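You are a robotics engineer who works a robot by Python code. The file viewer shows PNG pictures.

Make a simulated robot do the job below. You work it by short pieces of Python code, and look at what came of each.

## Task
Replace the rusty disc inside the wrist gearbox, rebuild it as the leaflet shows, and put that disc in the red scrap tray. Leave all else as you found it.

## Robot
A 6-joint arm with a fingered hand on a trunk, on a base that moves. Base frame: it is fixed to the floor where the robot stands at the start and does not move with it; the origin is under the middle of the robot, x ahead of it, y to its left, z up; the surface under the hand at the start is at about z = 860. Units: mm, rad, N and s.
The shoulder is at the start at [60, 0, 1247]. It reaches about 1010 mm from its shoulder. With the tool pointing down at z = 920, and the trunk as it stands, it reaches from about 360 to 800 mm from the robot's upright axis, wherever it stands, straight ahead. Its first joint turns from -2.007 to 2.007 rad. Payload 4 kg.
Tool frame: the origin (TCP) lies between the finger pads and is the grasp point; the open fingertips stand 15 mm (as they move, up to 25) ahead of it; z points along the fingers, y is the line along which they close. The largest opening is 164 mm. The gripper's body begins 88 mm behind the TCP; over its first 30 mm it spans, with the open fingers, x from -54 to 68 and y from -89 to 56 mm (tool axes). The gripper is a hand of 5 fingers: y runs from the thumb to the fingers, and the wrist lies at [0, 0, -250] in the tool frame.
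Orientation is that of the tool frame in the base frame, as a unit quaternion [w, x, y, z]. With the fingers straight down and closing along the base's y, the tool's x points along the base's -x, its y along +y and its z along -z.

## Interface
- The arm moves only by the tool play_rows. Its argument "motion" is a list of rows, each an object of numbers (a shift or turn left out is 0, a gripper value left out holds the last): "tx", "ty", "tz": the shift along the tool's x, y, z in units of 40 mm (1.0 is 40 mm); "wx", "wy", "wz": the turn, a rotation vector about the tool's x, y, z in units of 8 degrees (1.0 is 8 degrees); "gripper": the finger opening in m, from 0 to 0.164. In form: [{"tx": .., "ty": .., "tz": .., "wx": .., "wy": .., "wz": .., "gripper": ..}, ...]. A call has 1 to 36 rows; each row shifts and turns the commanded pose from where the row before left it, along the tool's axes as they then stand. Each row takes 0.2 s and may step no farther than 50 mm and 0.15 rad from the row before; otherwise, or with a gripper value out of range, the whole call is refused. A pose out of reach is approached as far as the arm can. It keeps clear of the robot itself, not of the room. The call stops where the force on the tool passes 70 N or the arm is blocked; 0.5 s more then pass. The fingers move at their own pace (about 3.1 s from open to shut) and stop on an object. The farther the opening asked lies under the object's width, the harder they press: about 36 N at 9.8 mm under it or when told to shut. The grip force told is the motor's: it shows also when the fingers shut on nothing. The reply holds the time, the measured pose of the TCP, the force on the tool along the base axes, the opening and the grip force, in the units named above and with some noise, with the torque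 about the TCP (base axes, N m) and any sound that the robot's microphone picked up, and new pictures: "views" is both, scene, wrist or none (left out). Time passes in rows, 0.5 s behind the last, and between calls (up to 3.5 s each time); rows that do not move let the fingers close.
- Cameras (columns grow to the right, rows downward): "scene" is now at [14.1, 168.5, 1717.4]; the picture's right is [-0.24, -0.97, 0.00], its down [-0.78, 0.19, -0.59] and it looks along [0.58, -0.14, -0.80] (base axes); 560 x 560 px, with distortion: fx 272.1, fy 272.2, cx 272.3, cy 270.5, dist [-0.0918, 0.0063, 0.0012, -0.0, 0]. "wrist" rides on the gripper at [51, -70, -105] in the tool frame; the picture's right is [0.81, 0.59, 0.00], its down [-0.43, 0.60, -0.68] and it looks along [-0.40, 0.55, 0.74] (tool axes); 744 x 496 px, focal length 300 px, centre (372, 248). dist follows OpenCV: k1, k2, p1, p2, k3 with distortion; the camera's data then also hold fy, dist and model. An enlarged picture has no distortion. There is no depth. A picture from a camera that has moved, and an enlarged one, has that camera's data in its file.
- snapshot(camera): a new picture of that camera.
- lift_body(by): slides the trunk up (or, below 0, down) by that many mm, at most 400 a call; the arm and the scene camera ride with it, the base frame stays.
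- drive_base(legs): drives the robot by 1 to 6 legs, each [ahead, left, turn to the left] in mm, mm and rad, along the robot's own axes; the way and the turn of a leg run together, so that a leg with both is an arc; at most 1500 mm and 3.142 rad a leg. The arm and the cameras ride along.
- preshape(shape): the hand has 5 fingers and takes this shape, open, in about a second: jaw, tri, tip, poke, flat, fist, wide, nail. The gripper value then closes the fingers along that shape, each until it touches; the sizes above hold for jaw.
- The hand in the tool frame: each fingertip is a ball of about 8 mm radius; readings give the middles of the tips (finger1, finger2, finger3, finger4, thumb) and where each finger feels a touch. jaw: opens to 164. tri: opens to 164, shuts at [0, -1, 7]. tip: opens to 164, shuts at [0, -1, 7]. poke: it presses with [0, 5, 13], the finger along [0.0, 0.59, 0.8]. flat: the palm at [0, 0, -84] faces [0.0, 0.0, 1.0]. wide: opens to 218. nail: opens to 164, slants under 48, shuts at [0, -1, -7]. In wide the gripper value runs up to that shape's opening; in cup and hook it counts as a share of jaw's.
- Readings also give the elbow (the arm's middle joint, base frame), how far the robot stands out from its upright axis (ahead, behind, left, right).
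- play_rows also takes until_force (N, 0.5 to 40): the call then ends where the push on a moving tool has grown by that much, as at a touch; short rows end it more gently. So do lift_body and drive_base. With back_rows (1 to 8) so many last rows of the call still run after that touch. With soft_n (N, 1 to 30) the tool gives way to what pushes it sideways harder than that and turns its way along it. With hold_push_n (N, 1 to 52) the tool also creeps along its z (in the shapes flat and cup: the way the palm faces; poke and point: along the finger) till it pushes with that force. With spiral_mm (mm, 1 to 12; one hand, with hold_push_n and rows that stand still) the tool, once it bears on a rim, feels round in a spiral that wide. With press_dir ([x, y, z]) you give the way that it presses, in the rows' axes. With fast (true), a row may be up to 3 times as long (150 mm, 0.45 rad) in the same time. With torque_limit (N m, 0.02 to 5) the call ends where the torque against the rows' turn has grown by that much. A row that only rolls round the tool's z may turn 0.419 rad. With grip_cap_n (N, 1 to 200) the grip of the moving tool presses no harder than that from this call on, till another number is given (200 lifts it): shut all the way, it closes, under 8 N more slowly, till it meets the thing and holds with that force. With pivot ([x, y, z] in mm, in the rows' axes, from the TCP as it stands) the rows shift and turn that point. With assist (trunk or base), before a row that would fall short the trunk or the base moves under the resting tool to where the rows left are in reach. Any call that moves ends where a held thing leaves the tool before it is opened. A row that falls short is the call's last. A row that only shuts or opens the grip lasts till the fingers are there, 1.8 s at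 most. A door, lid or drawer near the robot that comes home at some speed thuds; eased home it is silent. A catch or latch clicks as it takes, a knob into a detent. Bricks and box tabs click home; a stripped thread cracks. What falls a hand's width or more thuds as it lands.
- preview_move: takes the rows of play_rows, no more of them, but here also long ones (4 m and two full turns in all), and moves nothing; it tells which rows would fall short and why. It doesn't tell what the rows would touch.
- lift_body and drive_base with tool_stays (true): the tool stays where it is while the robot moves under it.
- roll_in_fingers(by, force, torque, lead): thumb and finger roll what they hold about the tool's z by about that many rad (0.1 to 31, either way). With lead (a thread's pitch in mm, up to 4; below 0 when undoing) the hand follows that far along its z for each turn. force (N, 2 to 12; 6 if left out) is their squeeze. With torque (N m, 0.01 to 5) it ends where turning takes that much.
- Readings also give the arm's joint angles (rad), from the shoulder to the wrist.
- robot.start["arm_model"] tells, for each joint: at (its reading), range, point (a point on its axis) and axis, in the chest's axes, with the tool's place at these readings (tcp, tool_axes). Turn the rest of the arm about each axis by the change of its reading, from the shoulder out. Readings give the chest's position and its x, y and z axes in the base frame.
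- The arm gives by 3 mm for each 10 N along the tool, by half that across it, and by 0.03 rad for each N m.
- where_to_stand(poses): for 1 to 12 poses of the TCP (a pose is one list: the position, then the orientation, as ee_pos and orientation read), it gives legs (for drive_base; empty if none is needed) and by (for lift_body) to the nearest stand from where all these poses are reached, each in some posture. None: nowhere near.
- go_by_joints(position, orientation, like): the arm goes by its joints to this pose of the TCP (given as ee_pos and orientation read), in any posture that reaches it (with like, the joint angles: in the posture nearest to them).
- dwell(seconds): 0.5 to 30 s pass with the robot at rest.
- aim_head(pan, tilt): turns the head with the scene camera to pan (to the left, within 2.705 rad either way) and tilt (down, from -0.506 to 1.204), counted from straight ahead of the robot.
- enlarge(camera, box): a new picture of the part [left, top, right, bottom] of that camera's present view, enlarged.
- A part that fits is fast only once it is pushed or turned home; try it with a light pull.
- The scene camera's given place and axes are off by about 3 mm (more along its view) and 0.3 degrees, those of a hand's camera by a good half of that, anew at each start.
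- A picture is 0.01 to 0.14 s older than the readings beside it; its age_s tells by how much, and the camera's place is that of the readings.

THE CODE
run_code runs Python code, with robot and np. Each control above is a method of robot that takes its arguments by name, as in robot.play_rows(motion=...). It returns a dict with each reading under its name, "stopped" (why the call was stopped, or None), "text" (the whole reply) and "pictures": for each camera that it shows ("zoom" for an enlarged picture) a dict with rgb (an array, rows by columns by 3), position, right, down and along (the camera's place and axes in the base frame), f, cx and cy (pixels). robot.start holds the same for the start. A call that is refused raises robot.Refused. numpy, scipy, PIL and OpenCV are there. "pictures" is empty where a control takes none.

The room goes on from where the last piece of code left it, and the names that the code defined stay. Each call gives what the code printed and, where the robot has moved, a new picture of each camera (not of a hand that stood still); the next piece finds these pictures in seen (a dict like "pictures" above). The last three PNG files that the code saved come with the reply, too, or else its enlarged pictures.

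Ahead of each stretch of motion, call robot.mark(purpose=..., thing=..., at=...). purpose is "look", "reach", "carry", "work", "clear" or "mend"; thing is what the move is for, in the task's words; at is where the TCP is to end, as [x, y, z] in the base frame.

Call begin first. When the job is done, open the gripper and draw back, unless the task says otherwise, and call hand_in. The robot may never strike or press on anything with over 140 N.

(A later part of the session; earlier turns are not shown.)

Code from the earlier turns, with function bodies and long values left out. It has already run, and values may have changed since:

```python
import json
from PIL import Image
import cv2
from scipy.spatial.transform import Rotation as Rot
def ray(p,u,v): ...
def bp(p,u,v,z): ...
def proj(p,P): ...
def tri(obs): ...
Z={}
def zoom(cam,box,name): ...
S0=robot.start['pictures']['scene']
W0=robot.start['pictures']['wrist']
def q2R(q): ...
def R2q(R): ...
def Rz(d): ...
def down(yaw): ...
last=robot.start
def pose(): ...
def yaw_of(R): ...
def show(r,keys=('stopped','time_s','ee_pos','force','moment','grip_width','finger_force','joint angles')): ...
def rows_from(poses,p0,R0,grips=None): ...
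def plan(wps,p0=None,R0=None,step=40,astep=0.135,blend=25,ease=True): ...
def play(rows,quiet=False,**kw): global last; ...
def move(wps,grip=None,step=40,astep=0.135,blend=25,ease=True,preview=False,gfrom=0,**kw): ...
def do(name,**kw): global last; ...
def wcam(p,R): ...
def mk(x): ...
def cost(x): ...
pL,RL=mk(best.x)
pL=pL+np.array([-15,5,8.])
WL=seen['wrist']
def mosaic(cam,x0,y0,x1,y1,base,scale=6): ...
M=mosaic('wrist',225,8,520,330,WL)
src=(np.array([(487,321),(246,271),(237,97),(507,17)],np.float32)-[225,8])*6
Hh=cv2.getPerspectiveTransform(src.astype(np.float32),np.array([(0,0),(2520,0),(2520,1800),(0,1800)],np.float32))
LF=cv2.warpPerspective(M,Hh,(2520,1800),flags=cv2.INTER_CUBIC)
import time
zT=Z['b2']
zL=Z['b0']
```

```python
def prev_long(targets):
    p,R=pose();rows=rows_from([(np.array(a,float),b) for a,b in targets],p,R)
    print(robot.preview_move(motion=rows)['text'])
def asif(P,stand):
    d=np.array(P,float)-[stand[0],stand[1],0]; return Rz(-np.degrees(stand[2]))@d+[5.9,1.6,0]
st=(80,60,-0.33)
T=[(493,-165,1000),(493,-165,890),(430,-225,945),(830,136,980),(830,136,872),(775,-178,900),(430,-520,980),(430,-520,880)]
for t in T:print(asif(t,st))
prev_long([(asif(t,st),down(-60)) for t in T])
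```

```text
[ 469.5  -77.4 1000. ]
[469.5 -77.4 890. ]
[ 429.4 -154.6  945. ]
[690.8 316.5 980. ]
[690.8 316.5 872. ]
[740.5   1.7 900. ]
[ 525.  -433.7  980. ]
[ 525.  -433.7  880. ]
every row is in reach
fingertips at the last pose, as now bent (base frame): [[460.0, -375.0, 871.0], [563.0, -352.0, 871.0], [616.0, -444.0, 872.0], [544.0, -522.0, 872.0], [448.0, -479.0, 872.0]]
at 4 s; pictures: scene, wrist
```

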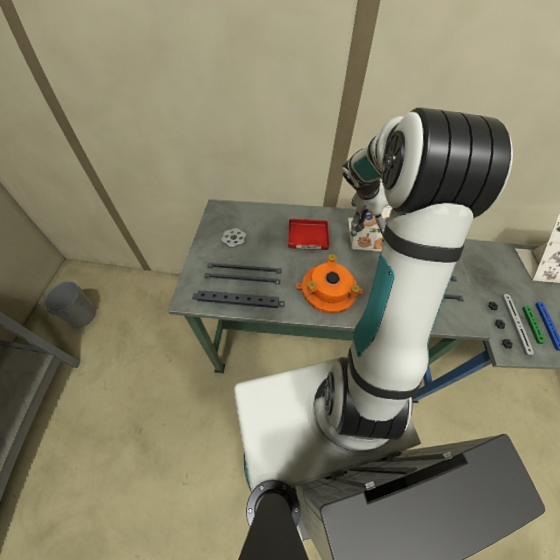

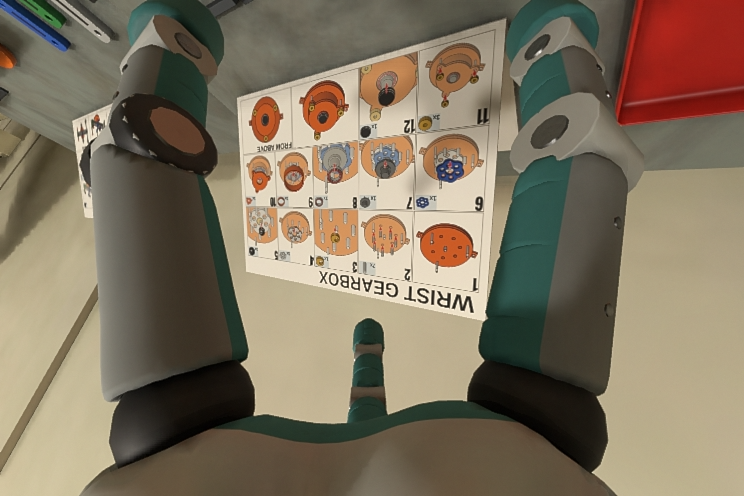

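```python
robot.mark(purpose='reach',thing='black cap of the wrist gearbox',at=[493,-165,1040])
do('drive_base',legs=[[63,69,-0.33]],tool_stays=True)
print(last['text'])
```

```text
{'stopped': None, 'time_s': 7.4, 'ee_pos': [555.4, -310.5, 1135.3], 'force': [-0.7, -0.5, 0.0], 'moment': [-0.02, 0.02, 0.02], 'grip_width': 164.0, 'finger_force': 0.0, 'joint angles': [0.166, 0.216, 0.0, 2.077, -0.831, 0.574, 0.293]} yaw -94.3 zaxis [ 14.9 -53.5 -83.1]
time_s: 7.4
ee_pos: [555.4, -310.5, 1135.3]
orientation: [0.262, 0.722, 0.628, -0.125]
force: [-0.7, -0.5, 0.0]
moment: [-0.02, 0.02, 0.02]
grip_width: 164.0
finger_force: 0.0
shape: jaw
fingertips: [[85.1, -28.6, 7.9], [52.7, 73.2, 6.9], [-53.0, 72.6, 6.4], [-85.0, -28.1, 7.8], [0.0, -90.3, 7.8]]
joint angles: [0.166, 0.216, 0.0, 2.077, -0.831, 0.574, 0.293]
elbow: [227.5, -18.3, 1585.0]
trunk travel left (down, up): [-775.0, 215.0]
robot x, y, heading: [74.8, 55.5, -0.335]
stands out: [666.0, 335.0, 308.0, 311.0]
chest position: [72.6, 55.8, 1245.8]
chest axes: [[0.9451, -0.3269, -0.0011], [0.3269, 0.9451, -0.0003], [0.0011, -0.0001, 1.0]]
head pan, tilt: [-0.241, 0.934]
at 7 s; pictures: scene, wrist
```

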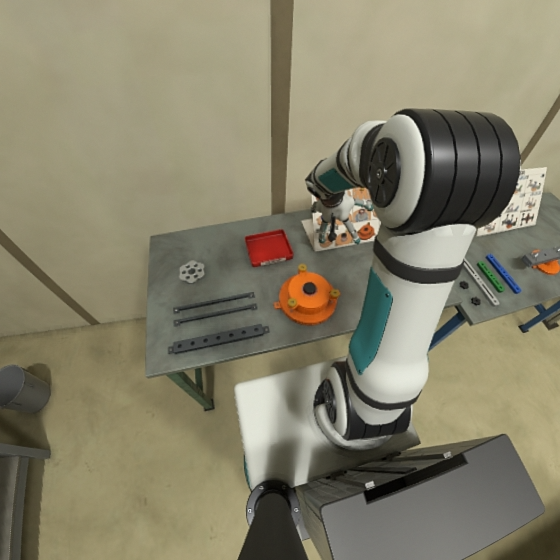

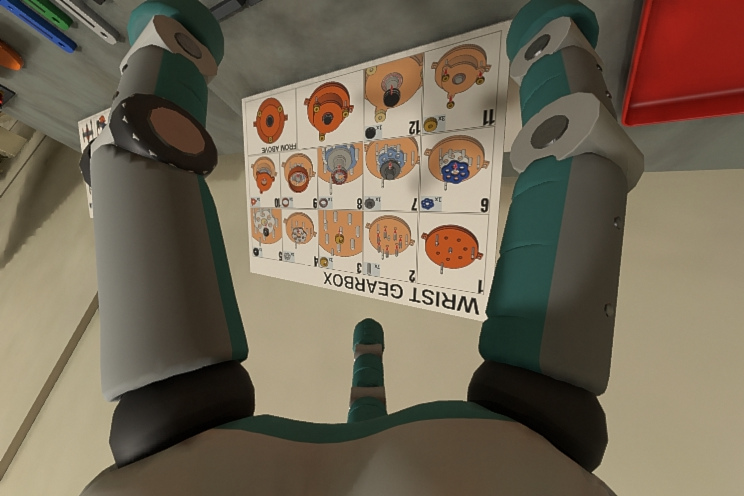

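```python
S2=seen['scene']
zoom('scene',[262,250,355,343],'d0')
do('preshape',shape='tip');print(last['fingertips'])
move([((493,-165,1020),down(-109))],grip=70)
print(last['fingertips'])
```

```text
{'stopped': None, 'time_s': 8.3, 'ee_pos': [556.7, -308.6, 1135.5], 'force': [-0.7, -0.3, -0.2], 'moment': [0.02, 0.01, -0.02], 'grip_width': 164.0, 'finger_force': 0.2, 'joint angles': [0.166, 0.218, 0.0, 2.075, -0.829, 0.574, 0.293]} yaw -94.3 zaxis [ 14.9 -53.5 -83.1]
[[108.8, -34.6, -8.0], [52.7, 73.2, 6.9], [-53.0, 72.6, 6.4], [-108.6, -35.0, -8.3], [0.0, -90.3, 7.8]]
{'stopped': None, 'time_s': 10.7, 'ee_pos': [489.7, -166.4, 1019.5], 'force': [0.7, 0.4, 0.1], 'moment': [0.01, -0.02, -0.01], 'grip_width': 70.0, 'finger_force': 0.0, 'joint angles': [0.176, 0.302, 0.0, 2.208, -0.003, 0.63, -0.175]} yaw -109.0 zaxis [   0.1   -0.4 -100. ]
   > joints allow a turn about the tool's z of: [3.142, -2.793]
[[112.8, -37.8, -10.6], [25.6, 33.9, 6.3], [-25.1, 33.6, 6.0], [-112.9, -35.8, -10.7], [-0.2, -42.9, 7.1]]
at 11 s; pictures: scene, wrist, d0.png
```

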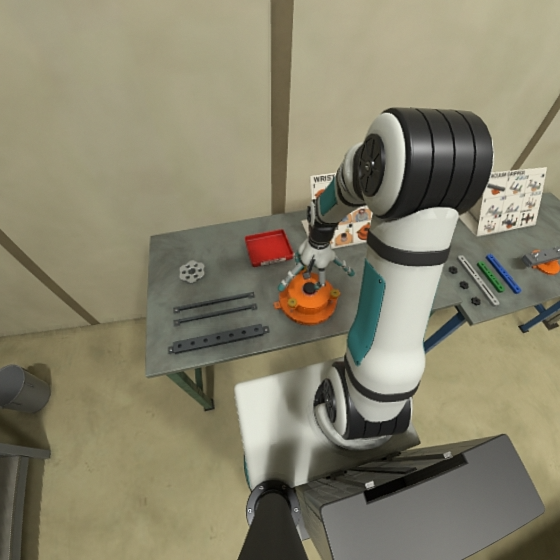

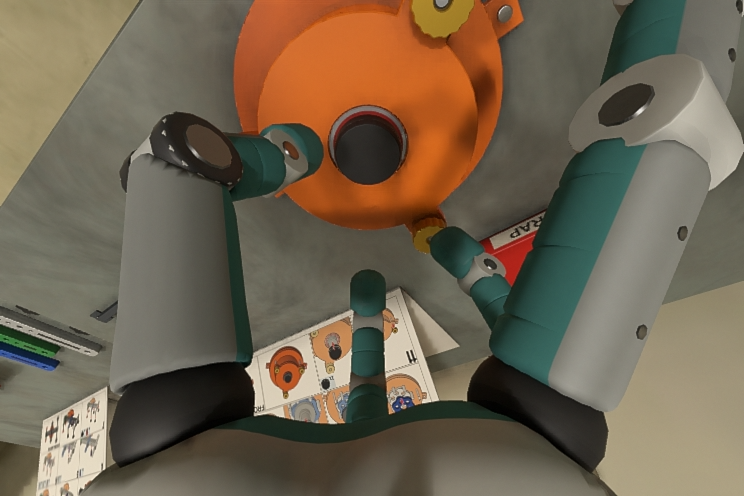

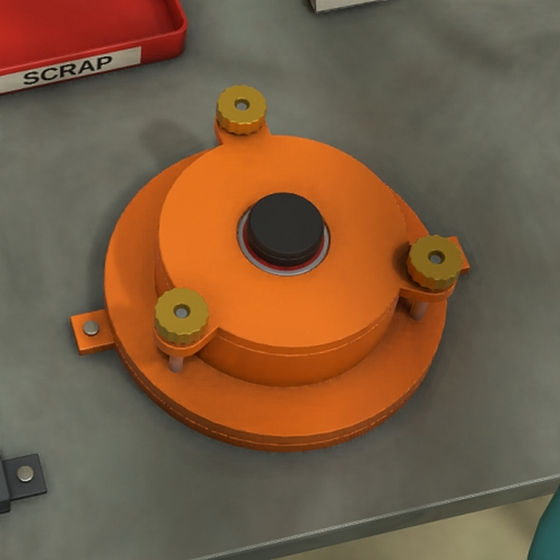

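```python
def hires(cam,box,name=None,scale=6):
    base=robot.snapshot(camera=cam)['pictures'][cam]
    x0,y0,x1,y1=[int(b) for b in box]
    img=mosaic(cam,x0,y0,x1,y1,base,scale)
    p={k:base[k] for k in ('position','right','down','along')}
    p.update(rgb=img,f=base['f']*scale,cx=(base['cx']-x0+0.5)*scale-0.5,cy=(base['cy']-y0+0.5)*scale-0.5,cam=cam,tcp=pose())
    if name: Z[name]=p;Image.fromarray(img).save(name+'.png')
    return p
r=robot.snapshot(camera='wrist');print(r.keys());print({k:v for k,v in r['pictures']['wrist'].items() if k!='rgb'})
np.set_printoptions(precision=2,suppress=True)
p=hires('wrist',[230,0,530,260],'e0',scale=4)
p=zoom('wrist',[306,105,430,188],'e1');print({k:v for k,v in p.items() if k!='rgb'})
print(last['text'])
```

```text
dict_keys(['stopped', 'text', 'taken', 'pictures'])
{'position': array([ 441.7,  -93.9, 1124.8]), 'right': array([ 0.8,  0.6, -0. ]), 'down': array([ 0.4, -0.6,  0.7]), 'along': array([ 0.4, -0.6, -0.7]), 'f': 299.6, 'cx': 372.0, 'cy': 248.0, 'age_s': 0.097}
{'position': array([ 441.7,  -93.9, 1124.8]), 'right': array([ 0.82,  0.57, -0.  ]), 'down': array([ 0.42, -0.6 ,  0.68]), 'along': array([ 0.39, -0.56, -0.73]), 'f': 1790.2, 'cx': 395.9, 'cy': 854.6, 'age_s': 0.097}
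time_s: 10.7
ee_pos: [489.7, -166.4, 1019.5]
orientation: [0.002, 0.814, 0.581, -0.001]
force: [0.7, 0.4, 0.1]
moment: [0.01, -0.02, -0.01]
grip_width: 70.0
finger_force: 0.0
shape: tip
fingertips: [[112.8, -37.8, -10.6], [25.6, 33.9, 6.3], [-25.1, 33.6, 6.0], [-112.9, -35.8, -10.7], [-0.2, -42.9, 7.1]]
joint angles: [0.176, 0.302, 0.0, 2.208, -0.003, 0.63, -0.175]
elbow: [253.8, -31.2, 1570.8]
joints allow a turn about the tool's z of: [3.142, -2.793]
trunk travel left (down, up): [-775.0, 215.0]
robot x, y, heading: [74.7, 55.5, -0.335]
stands out: [538.0, 335.0, 308.0, 311.0]
chest position: [72.7, 56.1, 1245.8]
chest axes: [[0.9451, -0.3266, -0.0011], [0.3266, 0.9451, -0.0006], [0.0012, 0.0002, 1.0]]
head pan, tilt: [-0.241, 0.934]
at 11 s; pictures: e0.png, e1.png
```

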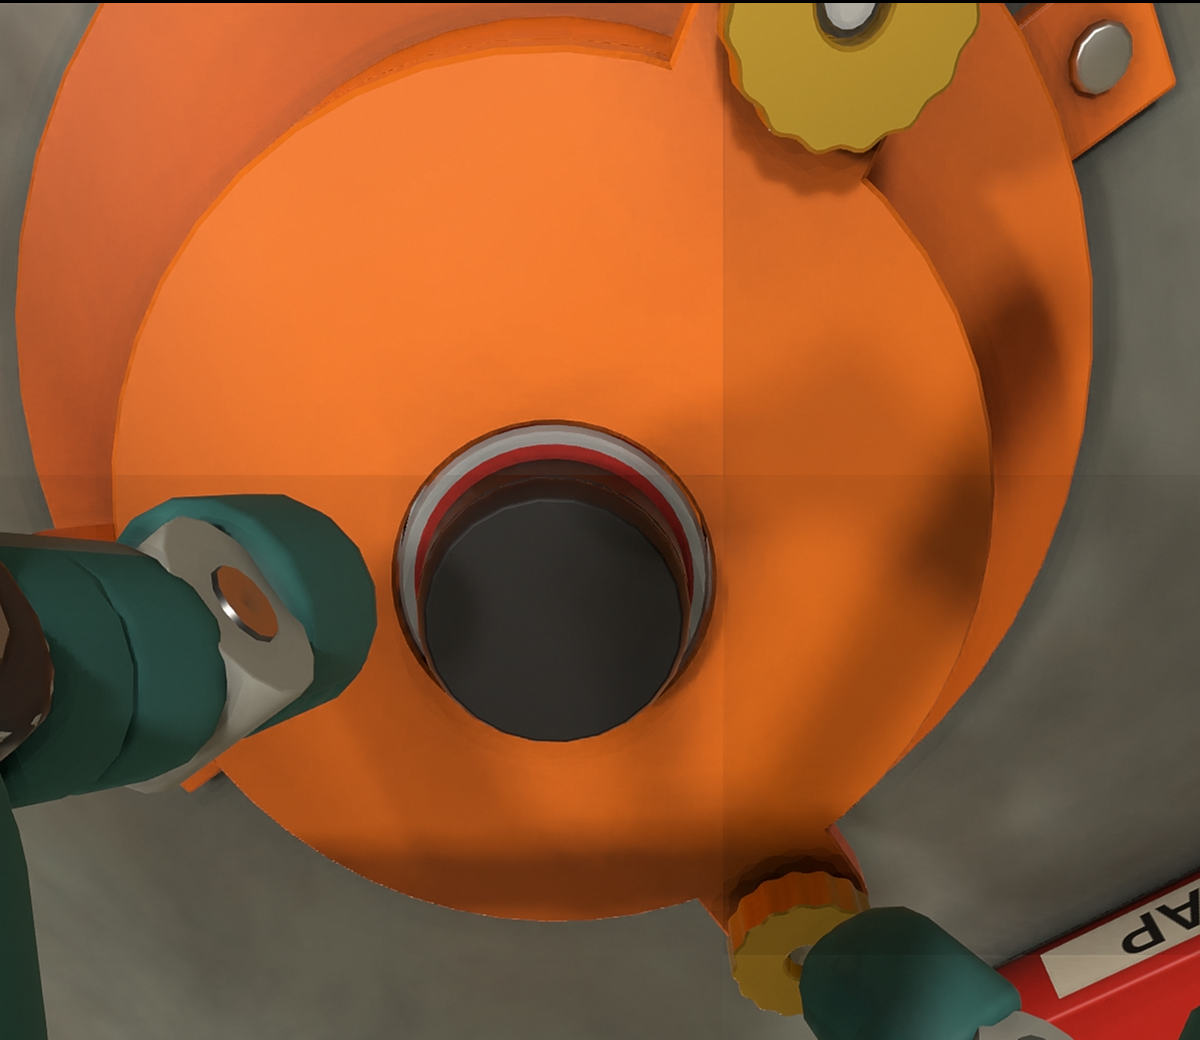

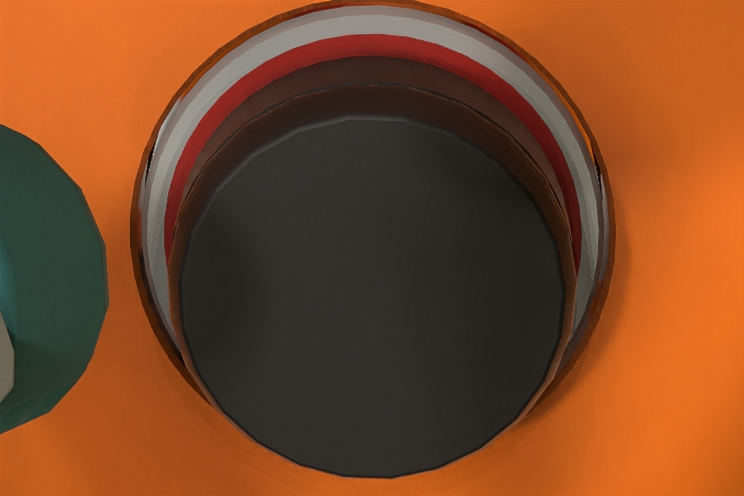

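```python
from scipy.optimize import least_squares
from scipy.ndimage import map_coordinates, gaussian_filter
def projN(p,P):
    P=np.asarray(P,float)-p['position'];d=P@p['along']
    return np.stack([p['f']*(P@p['right'])/d+p['cx'],p['f']*(P@p['down'])/d+p['cy']],-1)
def bpN(p,uv,z):
    uv=np.asarray(uv,float)
    d=p['along']+((uv[...,0]-p['cx'])/p['f'])[...,None]*p['right']+((uv[...,1]-p['cy'])/p['f'])[...,None]*p['down']
    return p['position']+d*((z-p['position'][2])/d[...,2])[...,None]
def circ(c,r,z,a): a=np.radians(a); return np.stack([c[0]+r*np.cos(a),c[1]+r*np.sin(a),np.full(len(a),float(z))],-1)
def cfit(xy,r=None,fs=0.15):
    A=np.c_[2*xy,np.ones(len(xy))];s=np.linalg.lstsq(A,(xy**2).sum(1),rcond=None)[0];x0=[s[0],s[1],np.sqrt(s[2]+s[0]**2+s[1]**2)]
    if r is None: f=least_squares(lambda x:np.hypot(*(xy-x[:2]).T)-x[2],x0,loss='cauchy',f_scale=fs);return f.x,f.fun
    f=least_squares(lambda x:np.hypot(*(xy-x[:2]).T)-r,x0[:2],loss='cauchy',f_scale=fs);return np.r_[f.x,r],f.fun
def edges(p,c,r,z,a=None,w=1.0,sig=1.0,minG=4):
    a=np.arange(0,360,3.) if a is None else np.asarray(a,float)
    if 'g' not in p: p['g']=[gaussian_filter(p['rgb'][...,k].astype(float),sig) for k in range(3)]
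    rs=np.linspace(r-w,r+w,41);out=[]
    H,W=p['rgb'].shape[:2]
    for t in a:
        P=np.stack([c[0]+rs*np.cos(np.radians(t)),c[1]+rs*np.sin(np.radians(t)),np.full(41,float(z))],-1);uv=projN(p,P)
        if uv.min()<4 or uv[:,0].max()>W-4 or uv[:,1].max()>H-4: continue
        v=np.stack([map_coordinates(g,[uv[:,1],uv[:,0]],order=3,prefilter=False) for g in p['g']],-1)
        G=np.linalg.norm(np.gradient(v,axis=0),axis=1)/np.linalg.norm(uv[1]-uv[0]);i=G.argmax()
        if 0<i<40 and G[i]>minG:
            d=0.5*(G[i-1]-G[i+1])/(G[i-1]-2*G[i]+G[i+1]);out.append(uv[i]+d*(uv[1]-uv[0]))
    return np.array(out)
def findc(p,c,r,z,a=None,ws=(2,1,0.5),fixr=False,minG=4):
    x=np.array([c[0],c[1],r])
    for w in ws:
        uv=edges(p,x[:2],x[2],z,a,w,minG=minG);x,res=cfit(bpN(p,uv,z)[:,:2],r if fixr else None)
    ok=np.abs(res)<0.35
    return x,uv[ok],(int(ok.sum()),len(res),round(float(res[ok].std()),3))
def top(p,c,half,z,name=None,ppm=10,marks=(),grid=0):
    """picture rectified on the plane z: up = +x, left = +y"""
    n=int(2*half*ppm);g=(np.arange(n)+0.5)/ppm-half
    Y,X=np.meshgrid(c[1]-g,c[0]-g);uv=projN(p,np.stack([X,Y,np.full(X.shape,float(z))],-1)).astype(np.float32)
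    im=cv2.remap(p['rgb'],uv[...,0],uv[...,1],cv2.INTER_CUBIC)
    to=lambda x,y:(int(round(((c[1]-y+half)*ppm-0.5)*16)),int(round(((c[0]-x+half)*ppm-0.5)*16)))
    for m in marks: cv2.circle(im,to(m[0],m[1]),int(m[2]*ppm*16),(0,255,0),1,cv2.LINE_AA,4)
    if name: Image.fromarray(im).save(name+'.png')
    return im
def over(p,name,curves=(),pts=(),crop=None,k=1):
    im=np.ascontiguousarray(p['rgb']).copy()
    if k!=1: im=cv2.resize(im,None,fx=k,fy=k,interpolation=cv2.INTER_CUBIC)
    for P in curves: cv2.polylines(im,[np.round(((projN(p,P)+0.5)*k-0.5)*16).astype(np.int32)],False,(0,255,0),1,cv2.LINE_AA,4)
    for uv in pts:
        for q in uv: cv2.circle(im,tuple(np.round(((q+0.5)*k-0.5)*16).astype(int)),20,(0,255,255),-1,cv2.LINE_AA,4)
    if crop: im=im[int(crop[1]*k):int(crop[3]*k),int(crop[0]*k):int(crop[2]*k)]
    Image.fromarray(im).save(name+'.png')
AA=np.arange(0,361,3.)
e0=Z['e0'];a2=Z['a2'];d0=Z['d0'];c1=Z['c1']
print('cap',tri([(e0,554,620),(a2,469,92)]),tri([(e0,554,620),(a2,469,92),(d0,285,225),(c1,284,235)]))
print('studB',tri([(e0,850,6),(a2,643,349)]),tri([(e0,850,6),(a2,643,349),(d0,181,314),(c1,159,282)]))
print('studA',tri([(a2,130,209),(d0,242,106),(c1,281,120)]))
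print('tab',tri([(e0,1102,58),(a2,451,420)]),tri([(e0,1102,58),(a2,451,420),(d0,91,328),(c1,83,285)]))
for z in (930,935,940):
  print(z)
  for nm,p,uv in (('e0',e0,[(112,480),(540,50),(992,470),(550,921),(240,175),(900,770)]),('a2',a2,[(168,50),(250,312),(415,378),(540,345)])):
    print(nm,'cover',cfit(bpN(p,np.array(uv),z)[:,:2])[0])
  for nm,p,uv in (('e0',e0,[(392,570),(554,420),(717,575),(440,462),(680,475)]),('a2',a2,[(346,100),(432,210),(566,50),(520,165),(370,175)])):
    print(nm,'hole',cfit(bpN(p,np.array(uv),z)[:,:2])[0])
```

```text
cap (array([ 491.29, -164.12,  945.  ]), [3.4, 3.4]) (array([ 490.33, -165.19,  944.6 ]), [2.0, 4.8, 1.9, 1.0])
studB (array([476.94, -81.95, 944.56]), [3.5, 3.5]) (array([475.86, -82.86, 944.7 ]), [2.2, 4.9, 2.0, 0.9])
studA (array([ 570.2 , -193.29,  948.82]), [3.9, 2.4, 1.5])
tab (array([530.02, -58.2 , 869.13]), [3.5, 3.5]) (array([528.55, -59.84, 871.82]), [2.4, 4.8, 2.0, 0.5])
930
e0 cover [ 489.18 -167.65   72.1 ]
a2 cover [ 494.59 -161.88   71.61]
e0 hole [ 489.25 -167.27   27.33]
a2 hole [ 494.51 -162.52   26.72]
935
e0 cover [ 487.96 -165.75   70.25]
a2 cover [ 495.19 -163.     70.35]
e0 hole [ 488.03 -165.39   26.63]
a2 hole [ 495.12 -163.63   26.25]
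940
e0 cover [ 486.74 -163.86   68.4 ]
a2 cover [ 495.78 -164.12   69.09]
e0 hole [ 486.82 -163.51   25.93]
a2 hole [ 495.72 -164.74   25.78]
at 11 s; pictures: none, as the robot has not moved
```

```python
e1=Z['e1']
c=bpN(e0,[554,620],945);print(c)
x,uv,q=findc(e1,c,19,945,ws=(1,0.5),minG=1);print('cap top',x,q);pts=[uv]
for z in (931,933,935):
    x2,uv2,q=findc(e0,bpN(e0,[554,575],z),26.8,z,ws=(1.0,0.5));print('hole',z,x2,q)
    x3,uv3,q=findc(e0,x2,70.3+(935-z)*.37,z,ws=(2,1,0.5),minG=2);print('cover',z,x3,q)
over(e0,'o',curves=[circ(x,x[2],945,AA),circ(x,x[2]+1,937,AA),circ(x,x[2],929,AA)],pts=[uv2,uv3])
zoom('scene',[285,262,335,312],'e2')
```

```text
[ 488.37 -165.87  945.  ]
cap top [ 488.95 -167.14   20.28] (70, 70, 0.104)
hole 931 [ 488.42 -166.2    26.74] (34, 44, 0.169)
cover 931 [ 488.77 -167.02   71.82] (82, 89, 0.135)
hole 933 [ 487.95 -165.61   26.65] (30, 37, 0.181)
cover 933 [ 488.29 -166.27   71.08] (81, 87, 0.134)
hole 935 [ 487.92 -165.5    26.61] (31, 41, 0.051)
cover 935 [ 487.8  -165.51   70.34] (80, 87, 0.133)
at 11 s; pictures: o.png, e2.png
```

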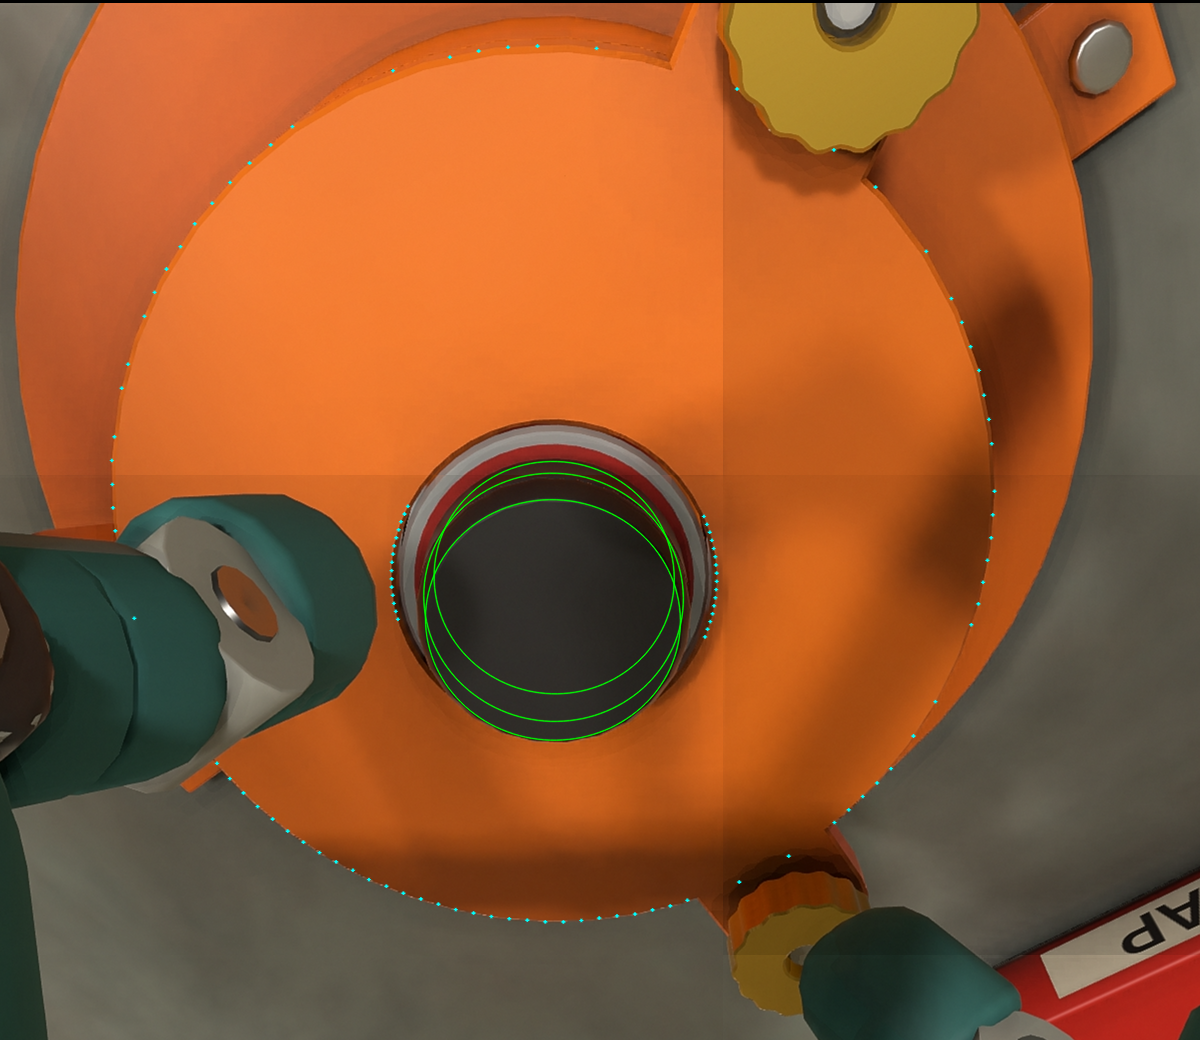

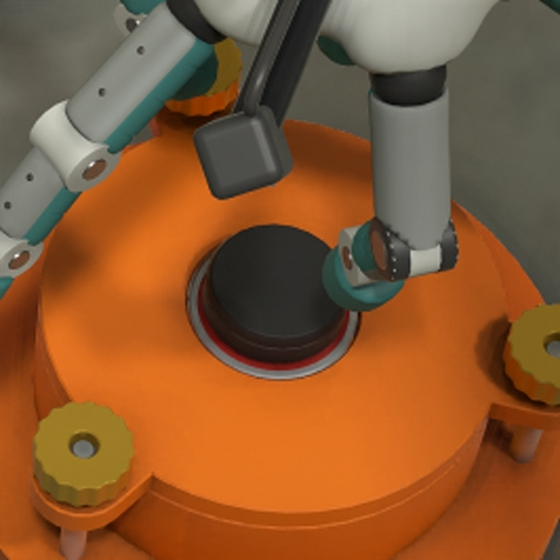

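```python
move([((489.5,-166,975),down(-109))],grip=60)
e3=hires('wrist',[215,0,540,300],'e3',scale=4)
for z in (930,936):
    x3,uv3,q=findc(e3,(488.8-(z-931)*.24,-167+(z-931)*.37),70.3+(935-z)*.45,z,ws=(3,2,1,0.5),minG=2);print('cover',z,x3,q)
print(last['fingertips'])
```

```text
{'stopped': None, 'time_s': 11.8, 'ee_pos': [490.8, -164.5, 974.4], 'force': [0.7, -0.1, 0.4], 'moment': [-0.01, -0.01, -0.01], 'grip_width': 58.1, 'finger_force': 0.0, 'joint angles': [0.176, 0.408, 0.0, 2.206, -0.003, 0.525, -0.173]} yaw -109.0 zaxis [   0.1   -0.4 -100. ]
   > joints allow a turn about the tool's z of: [3.142, -2.793]
cover 930 [ 489.68 -167.13   71.98] (75, 83, 0.117)
cover 936 [ 487.81 -164.22   69.1 ] (75, 84, 0.112)
[[112.4, -36.8, -11.0], [20.7, 29.4, 5.7], [-21.1, 28.7, 6.0], [-111.5, -36.7, -10.4], [0.1, -34.8, 7.4]]
at 12 s; pictures: scene, wrist, e3.png
```

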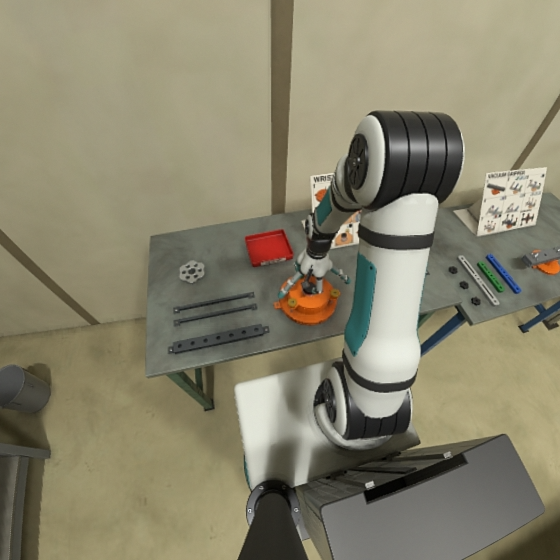

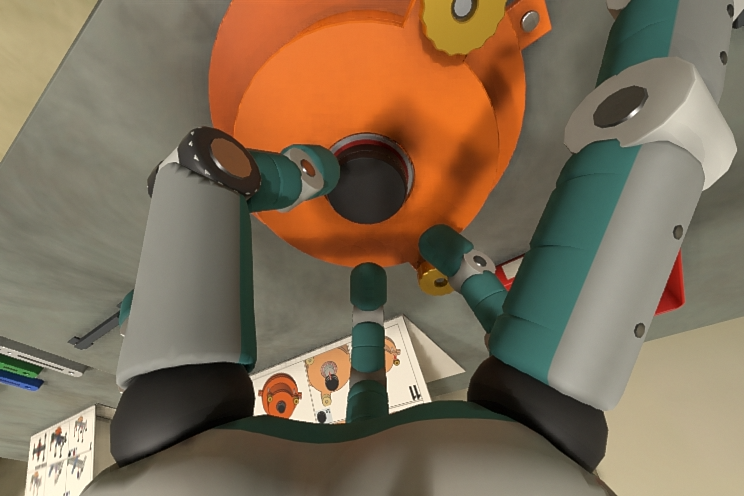

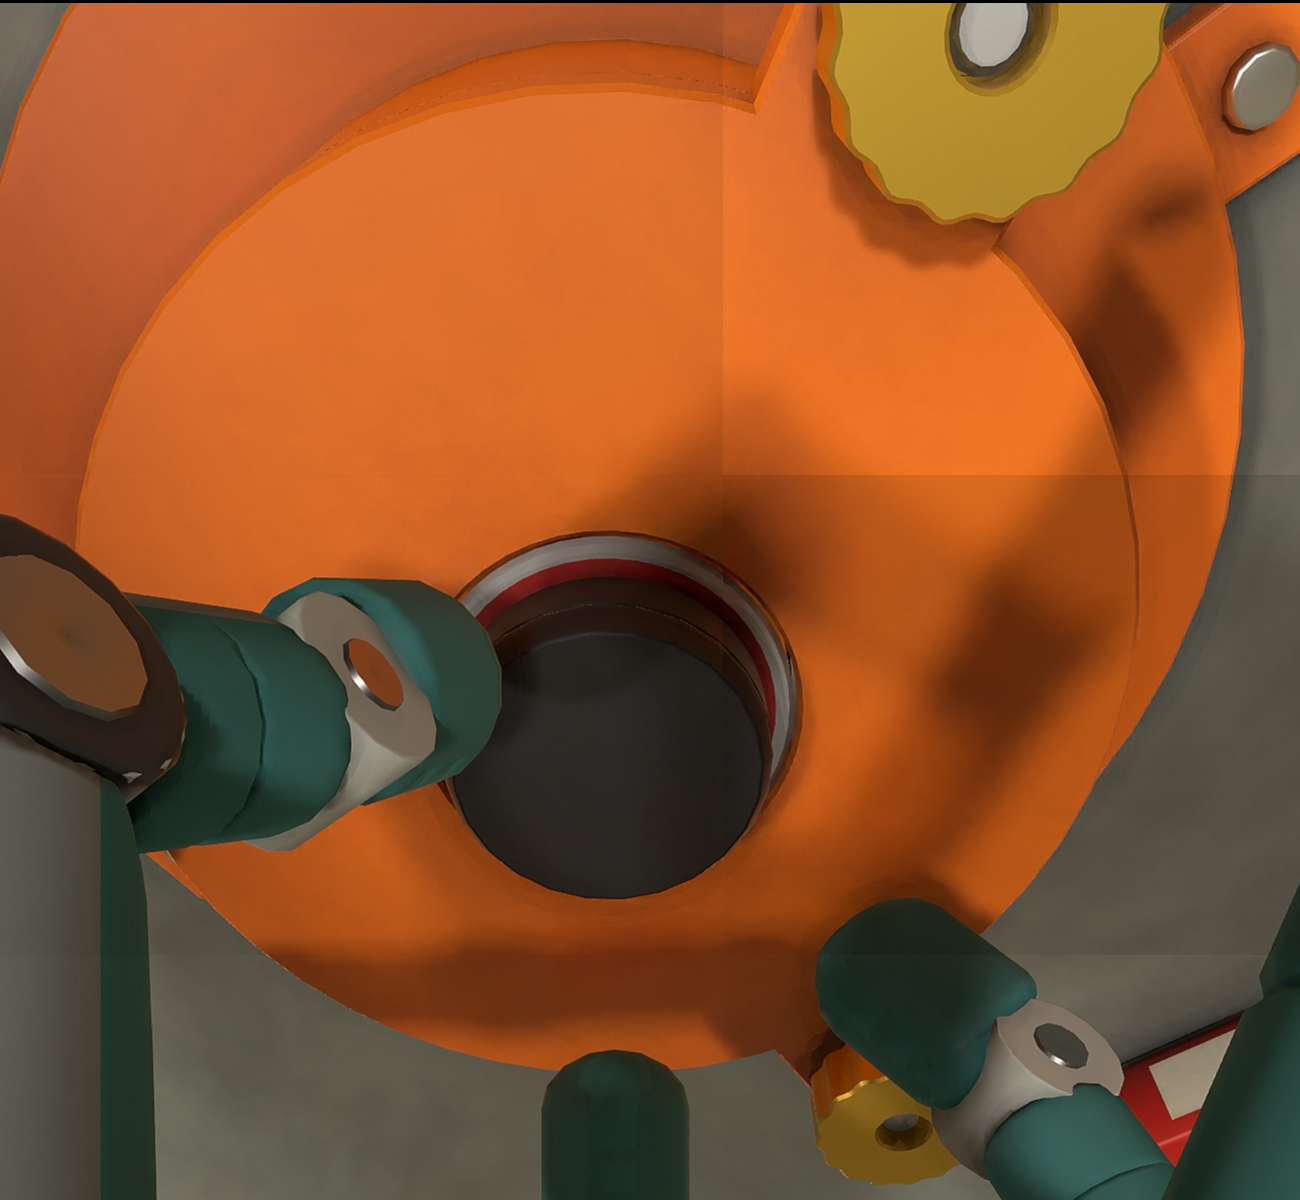

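```python
move([((490.3,-166.6,946),down(-109))],until_force=4,step=15)
def tips(): return np.array(last['fingertips'])
def still(n,g=None): return [({} if g is None else {'gripper':g/1000}) for _ in range(n)]
play([{'gripper':0.034},{},{}],grip_cap_n=6)
print(last['text'])
```

```text
{'stopped': None, 'time_s': 13.3, 'ee_pos': [493.2, -167.1, 946.9], 'force': [0.1, -0.4, 0.3], 'moment': [-0.01, -0.01, 0.0], 'grip_width': 60.7, 'finger_force': 0.1, 'joint angles': [0.183, 0.482, 0.0, 2.192, 0.014, 0.466, -0.195]} yaw -109.1 zaxis [   0.4    0.5 -100. ]
   > joints allow a turn about the tool's z of: [3.142, -2.793]
{'stopped': None, 'time_s': 15.2, 'ee_pos': [491.9, -167.1, 946.9], 'force': [-2.2, 0.4, 0.7], 'moment': [0.02, 0.05, 0.03], 'grip_width': 42.9, 'finger_force': 5.6, 'joint angles': [0.183, 0.482, 0.0, 2.192, 0.012, 0.468, -0.195]} yaw -109.1 zaxis [   0.3    0.7 -100. ]
   > mean force: [-1.59, 0.55, 0.1]
   > touch: [-, [13.4, 17.2, 6.8], [-9.5, 15.0, 5.2], -, [1.0, -24.1, 7.1]]
   > joints allow a turn about the tool's z of: [3.142, -2.793]
time_s: 15.2
ee_pos: [491.9, -167.1, 946.9]
orientation: [-0.002, 0.814, 0.58, 0.003]
force: [-2.2, 0.4, 0.7]
mean force: [-1.59, 0.55, 0.1]
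moment: [0.02, 0.05, 0.03]
grip_width: 42.9
finger_force: 5.6
shape: tip
fingertips: [[91.4, -30.4, 4.3], [16.0, 22.1, 6.0], [-14.7, 19.7, 5.3], [-92.1, -29.4, 4.3], [0.1, -30.1, 6.8]]
touch: [-, [13.4, 17.2, 6.8], [-9.5, 15.0, 5.2], -, [1.0, -24.1, 7.1]]
joint angles: [0.183, 0.482, 0.0, 2.192, 0.012, 0.468, -0.195]
elbow: [303.9, -59.7, 1540.7]
joints allow a turn about the tool's z of: [3.142, -2.793]
trunk travel left (down, up): [-775.0, 215.0]
robot x, y, heading: [74.7, 55.5, -0.335]
stands out: [532.0, 335.0, 308.0, 311.0]
chest position: [72.5, 56.1, 1245.8]
chest axes: [[0.9451, -0.3267, -0.001], [0.3266, 0.9451, -0.0005], [0.0011, 0.0002, 1.0]]
head pan, tilt: [-0.241, 0.934]
at 15 s; pictures: scene, wrist
```

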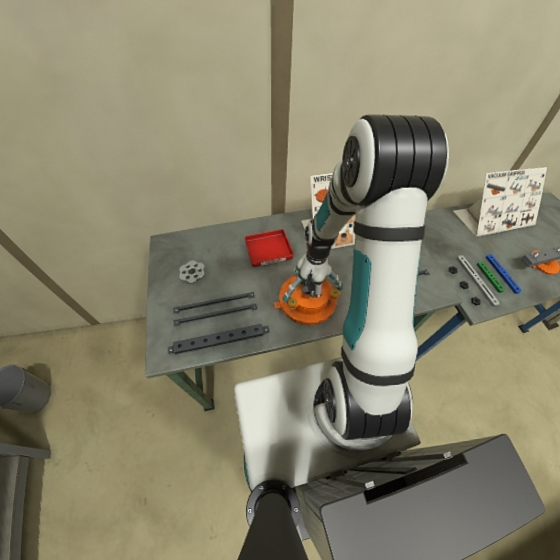

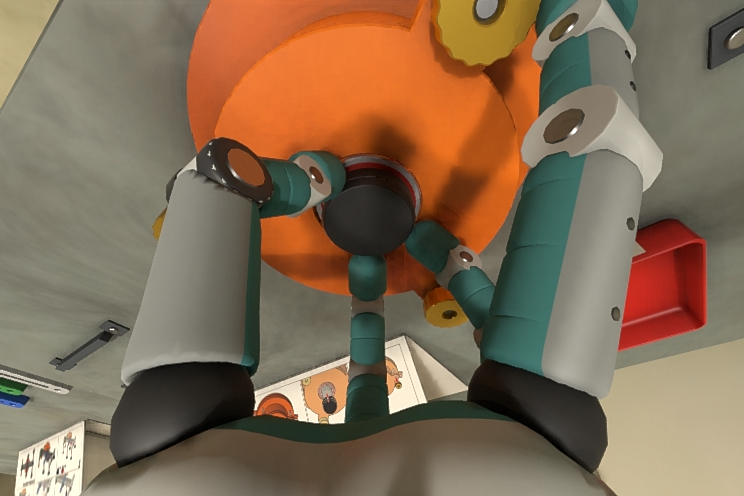

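```python
import re
def ptips(rows):
    t=robot.preview_move(motion=rows)['text'];m=re.search(r'base frame\): (\[\[.*\]\])',t)
    return np.array(json.loads(m.group(1))) if m else t
print(robot.preview_move(motion=[{}]))
p,R=pose();print(p+tips()@R.T)
print(ptips([{'tz':-50}]))
e4=hires('wrist',[195,0,540,310],'e4',scale=4)
for z in (928,930):
    x3,uv3,q=findc(e4,(490,-167.5),72.9-(z-928)*.6,z,ws=(3,2,1,0.5),minG=2);print('cover',z,x3,q,R.T@(np.r_[x3[:2],z]-p))
def tipc():
    t=tips()[[1,2,4]];return cfit(t[:,:2])[0],t[:,2].mean()
print(tipc())
```

```text
{'stopped': None, 'text': 'every row is in reach\nfingertips at the last pose, as now bent (base frame): [[494.0, -71.0, 944.0], [518.0, -160.0, 942.0], [506.0, -189.0, 942.0], [433.0, -245.0, 943.0], [463.0, -158.0, 941.0]]', 'every row is in reach': '', 'fingertips at the last pose, as now bent (base frame)': [[494.0, -71.0, 944.0], [518.0, -160.0, 942.0], [506.0, -189.0, 942.0], [433.0, -245.0, 943.0], [463.0, -158.0, 941.0]], 'pictures': {}}
[[ 493.02  -70.76  943.25]
 [ 518.03 -159.15  941.02]
 [ 505.73 -187.39  941.5 ]
 [ 434.05 -244.52  941.93]
 [ 463.5  -157.13  940.09]]
Traceback (most recent call last):
  File "code17", line 8, in <module>
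    print(ptips([{'tz':-50}]))
          ~~~~~^^^^^^^^^^^^^^
  File "code17", line 4, in ptips
    t=robot.preview_move(motion=rows)['text'];m=re.search(r'base frame\): (\[\[.*\]\])',t)
      ~~~~~~~~~~~~~~~~~~^^^^^^^^^^^^^
Refused: -50 is not a number from -37.5 to 37.5
at 15 s; pictures: scene, wrist
```

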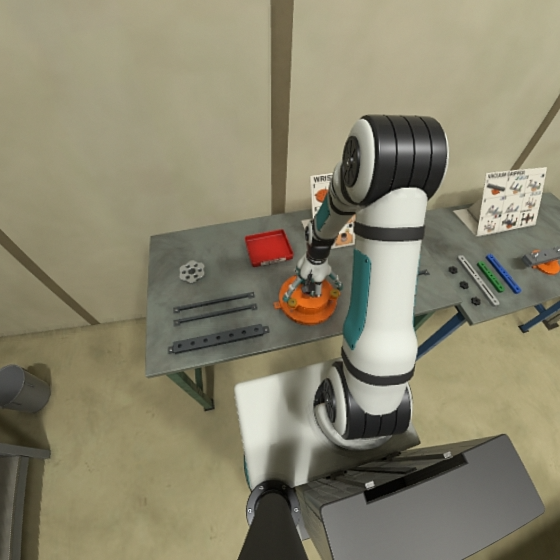

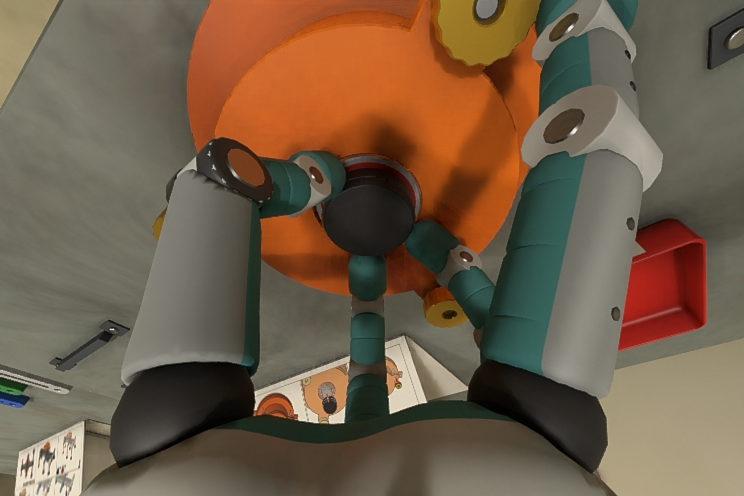

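```python
rng=np.random.default_rng(0)
def getcmd(n=10,verbose=False):
    p0,R0=pose();t0=tips();D=[]
    for i in range(n):
        t=rng.uniform(-1,1,3)*[70,70,60]+[0,0,-50]; w=rng.uniform(-1,1,3)*[0.15,0.15,1.3]
        row=dict(tx=t[0]/40,ty=t[1]/40,tz=t[2]/40,wx=np.degrees(w[0])/8,wy=np.degrees(w[1])/8,wz=np.degrees(w[2])/8)
        o=ptips([{k:float(v) for k,v in row.items()}])
        if not isinstance(o,str): D.append((t,Rot.from_rotvec(w).as_matrix(),o))
    def f(x):
        R=Rot.from_rotvec(x[3:6]/100).as_matrix()@R0;T=t0+x[6:].reshape(5,3)
        return np.concatenate([((p0+x[:3]+R@t+T@(R@Q).T)-o).ravel() for t,Q,o in D]+[x[6:]*0.29/0.45])
    s=least_squares(f,np.zeros(21));x=s.x
    pc,Rc=p0+x[:3],Rot.from_rotvec(x[3:6]/100).as_matrix()@R0
    if verbose: print('cmd',pc,'yaw %.2f'%yaw_of(Rc),'z',Rc[:,2]*100,'rms %.2f'%s.fun.std(),len(D))
    return pc,Rc,t0+x[6:].reshape(5,3)
t=time.time();a=getcmd(12,True);print(time.time()-t);print(a[2]);a=getcmd(12,True);print(a[2])
p,R=pose()
e4=hires('wrist',[195,0,540,310],'e4',scale=4)
for z in (928,930):
    x3,uv3,q=findc(e4,(490,-167.5),72.9-(z-928)*.6,z,ws=(3,2,1,0.5),minG=2);print('cover',z,x3,q,R.T@(np.r_[x3[:2],z]-p))
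def tipc(t=None):
    t=(tips() if t is None else t)[[1,2,4]];return cfit(t[:,:2])[0],t[:,2].mean()
print(tipc(),tipc(a[2]))
```

```text
cmd [ 491.62 -167.91  947.48] yaw -109.29 z [  -0.1     0.66 -100.  ] rms 0.27 12
2.012948989868164
[[ 91.98 -30.18   3.86]
 [ 16.11  22.     5.99]
 [-15.01  19.89   5.06]
 [-92.18 -29.73   3.89]
 [  0.01 -29.95   6.91]]
cmd [ 491.67 -167.93  947.81] yaw -109.25 z [  -0.14    0.67 -100.  ] rms 0.25 12
[[ 91.94 -30.17   4.28]
 [ 16.09  22.15   6.22]
 [-14.84  19.96   5.16]
 [-92.08 -29.88   4.2 ]
 [ -0.06 -30.19   7.2 ]]
cover 928 [ 489.83 -167.82   72.55] (73, 79, 0.126) [-1.49 -1.73 18.89]
cover 930 [ 489.08 -166.69   71.38] (72, 77, 0.13) [-0.65 -2.8  16.9 ]
(array([ 2.46, -2.3 , 27.9 ]), np.float64(6.033333333333334)) (array([ 2.27, -2.25, 28.04]), np.float64(6.193024150318415))
at 15 s; pictures: scene, wrist, e4.png
```

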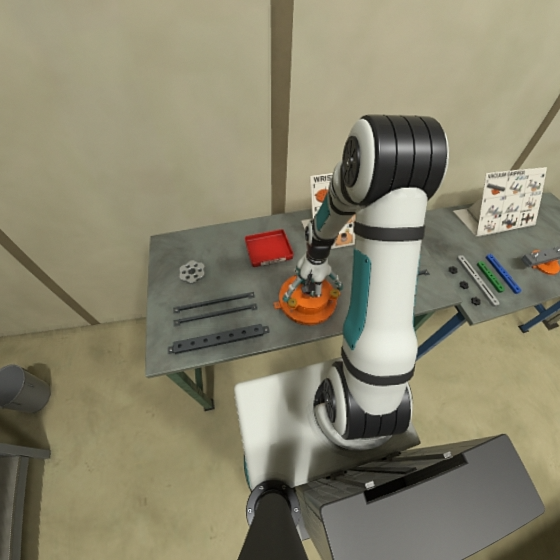

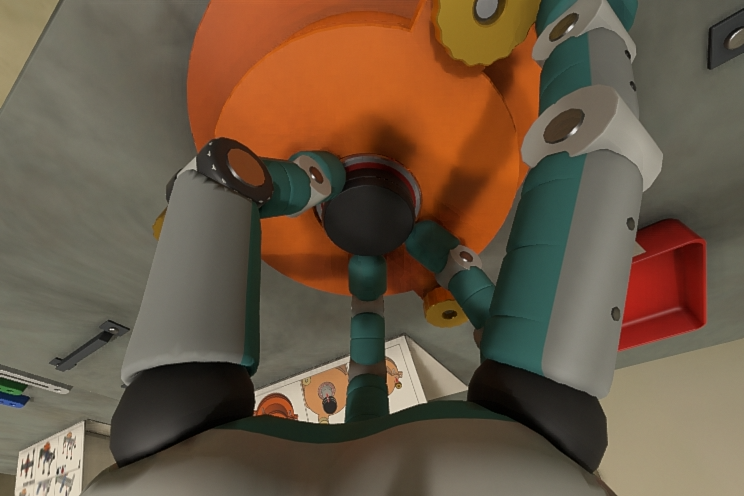

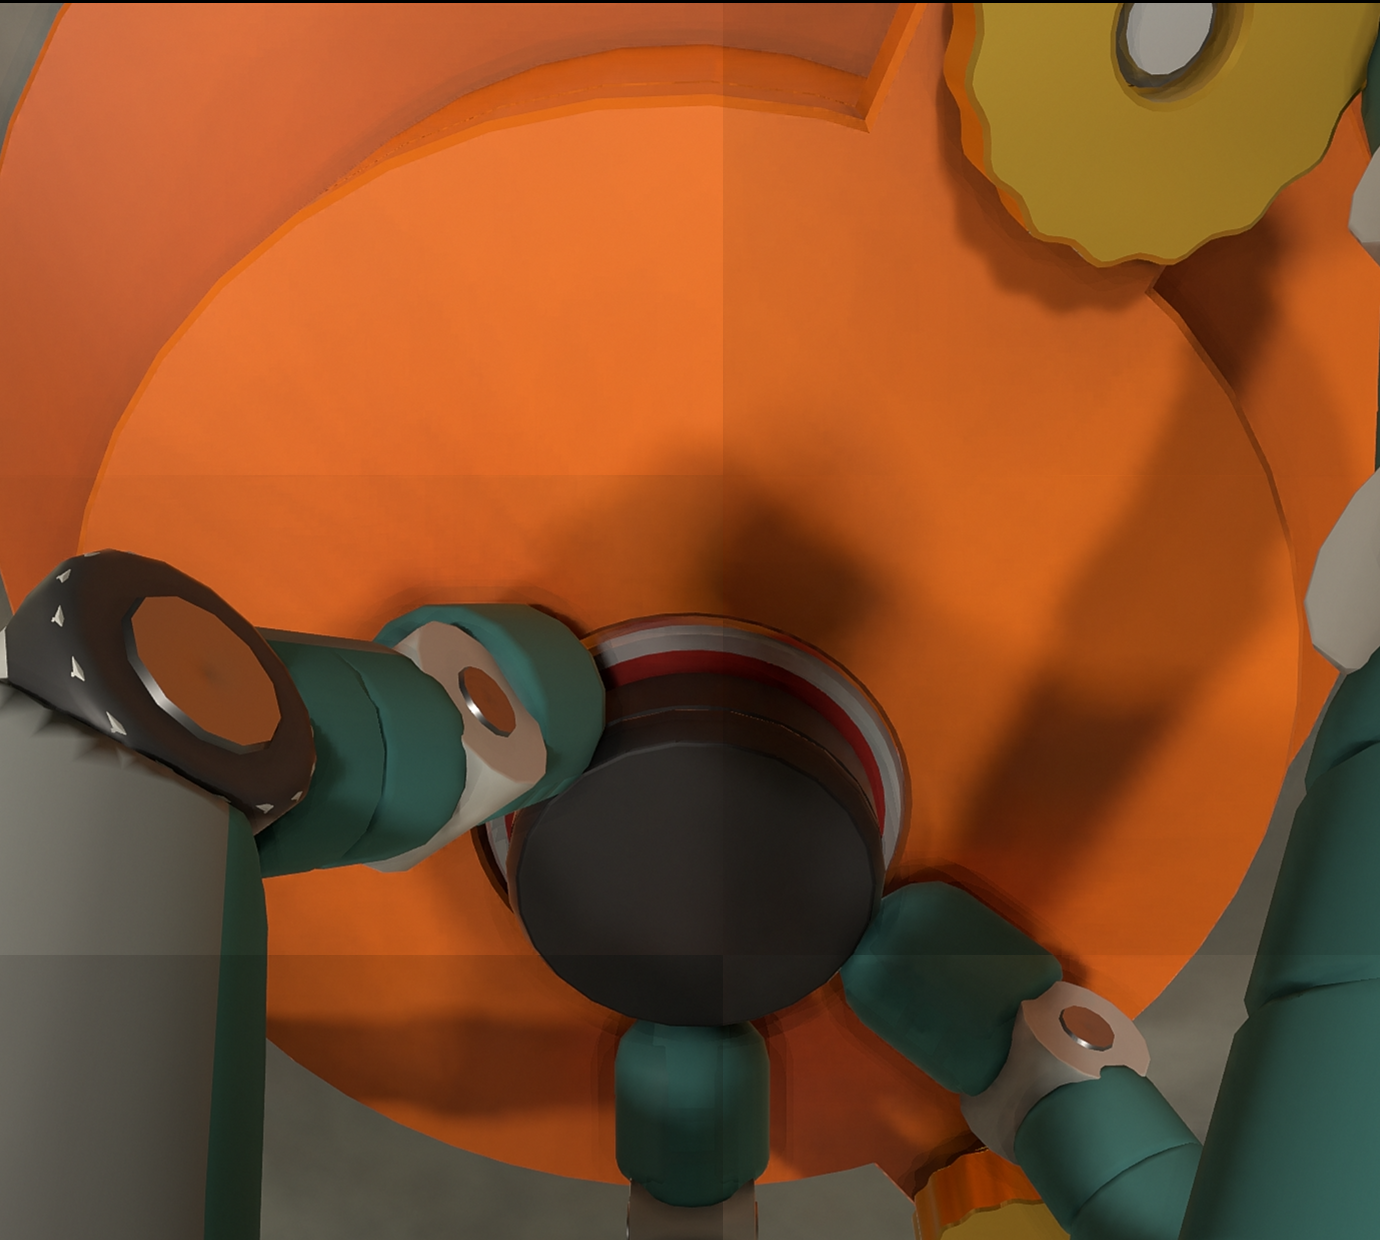

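```python
LOG=[]
def move(wps,grip=None,step=40,astep=0.135,blend=25,ease=True,preview=False,gfrom=0,pre=(),post=(),**kw):
    pc,Rc,_=getcmd()
    ps,p0,R0=plan(wps,pc,Rc,step=step,astep=astep,blend=blend,ease=ease)
    g=None if grip is None else [grip if i>=int(gfrom*len(ps)) else None for i in range(len(ps))]
    rows=list(pre)+rows_from(ps,p0,R0,g)+list(post)
    if preview:
        print(len(rows),robot.preview_move(motion=rows)['text']);return
    r=play(rows,**kw);LOG.append((ps[-1],pose(),r['stopped'],r['force']));return r
G=np.array([490.4,-164.6]);U=np.array([0.326,0.946]);V=np.array([0.946,-0.326])
def uv(u,v,z=None):
    q=G+u*U+v*V
    return q if z is None else np.r_[q,z]
def at(xy,z): return np.array([xy[0],xy[1],z],float)
def mark(purpose,thing,p): robot.mark(purpose=purpose,thing=thing,at=[round(float(x),1) for x in p])
Y0=-109
mark('work','black cap',at(G,975))
move([(at(G,946),down(Y0))],grip=30,post=still(2),grip_cap_n=22)
print(tips(),tipc())
move([(at(G,975),down(Y0))],step=5,until_force=35)
print(tips(),tipc())
```

```text
{'stopped': None, 'time_s': 16.2, 'ee_pos': [491.5, -166.5, 946.6], 'force': [-2.2, -3.9, 2.9], 'moment': [0.0, 0.01, 0.0], 'grip_width': 43.9, 'finger_force': 21.7, 'joint angles': [0.175, 0.482, 0.0, 2.197, -0.009, 0.461, -0.168]} yaw -109.0 zaxis [  -0.1   -0.6 -100. ]
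   > mean force: [-1.44, -3.95, 2.62]
   > touch: [[85.2, -34.4, 0.2], [12.2, 17.1, 5.1], [-11.0, 15.4, 5.2], -, [1.3, -22.4, 6.0]]
   > joints allow a turn about the tool's z of: [3.142, -2.793]
[[ 91.3 -29.1   3.8]
 [ 14.8  21.6   5.2]
 [-14.7  19.7   5.3]
 [-89.8 -28.7   4.6]
 [  0.6 -27.8   5.2]] (array([ 1.46, -1.31, 26.51]), np.float64(5.233333333333333))
{'stopped': 'stopped in row 5: the held thing left the tool; the commanded pose is now the measured one', 'time_s': 17.7, 'ee_pos': [490.3, -165.6, 960.2], 'force': [0.1, -0.4, 0.6], 'moment': [0.01, 0.05, -0.02], 'grip_width': 20.9, 'finger_force': 22.1, 'joint angles': [0.176, 0.445, 0.0, 2.201, -0.007, 0.496, -0.169]} yaw -109.0 zaxis [  -0.2   -0.4 -100. ]
   > joints allow a turn about the tool's z of: [3.142, -2.793]
   > stopped in row 5: the held thing left the tool; the commanded pose is now the measured one
[[ 109.2  -35.9   -9. ]
 [   9.6   13.1    4. ]
 [  -9.7   12.9    4.4]
 [-107.8  -34.4   -6.5]
 [  -0.5  -15.7    2.8]] (array([ 0.08,  0.27, 15.98]), np.float64(3.733333333333333))
at 18 s; pictures: scene, wrist
```

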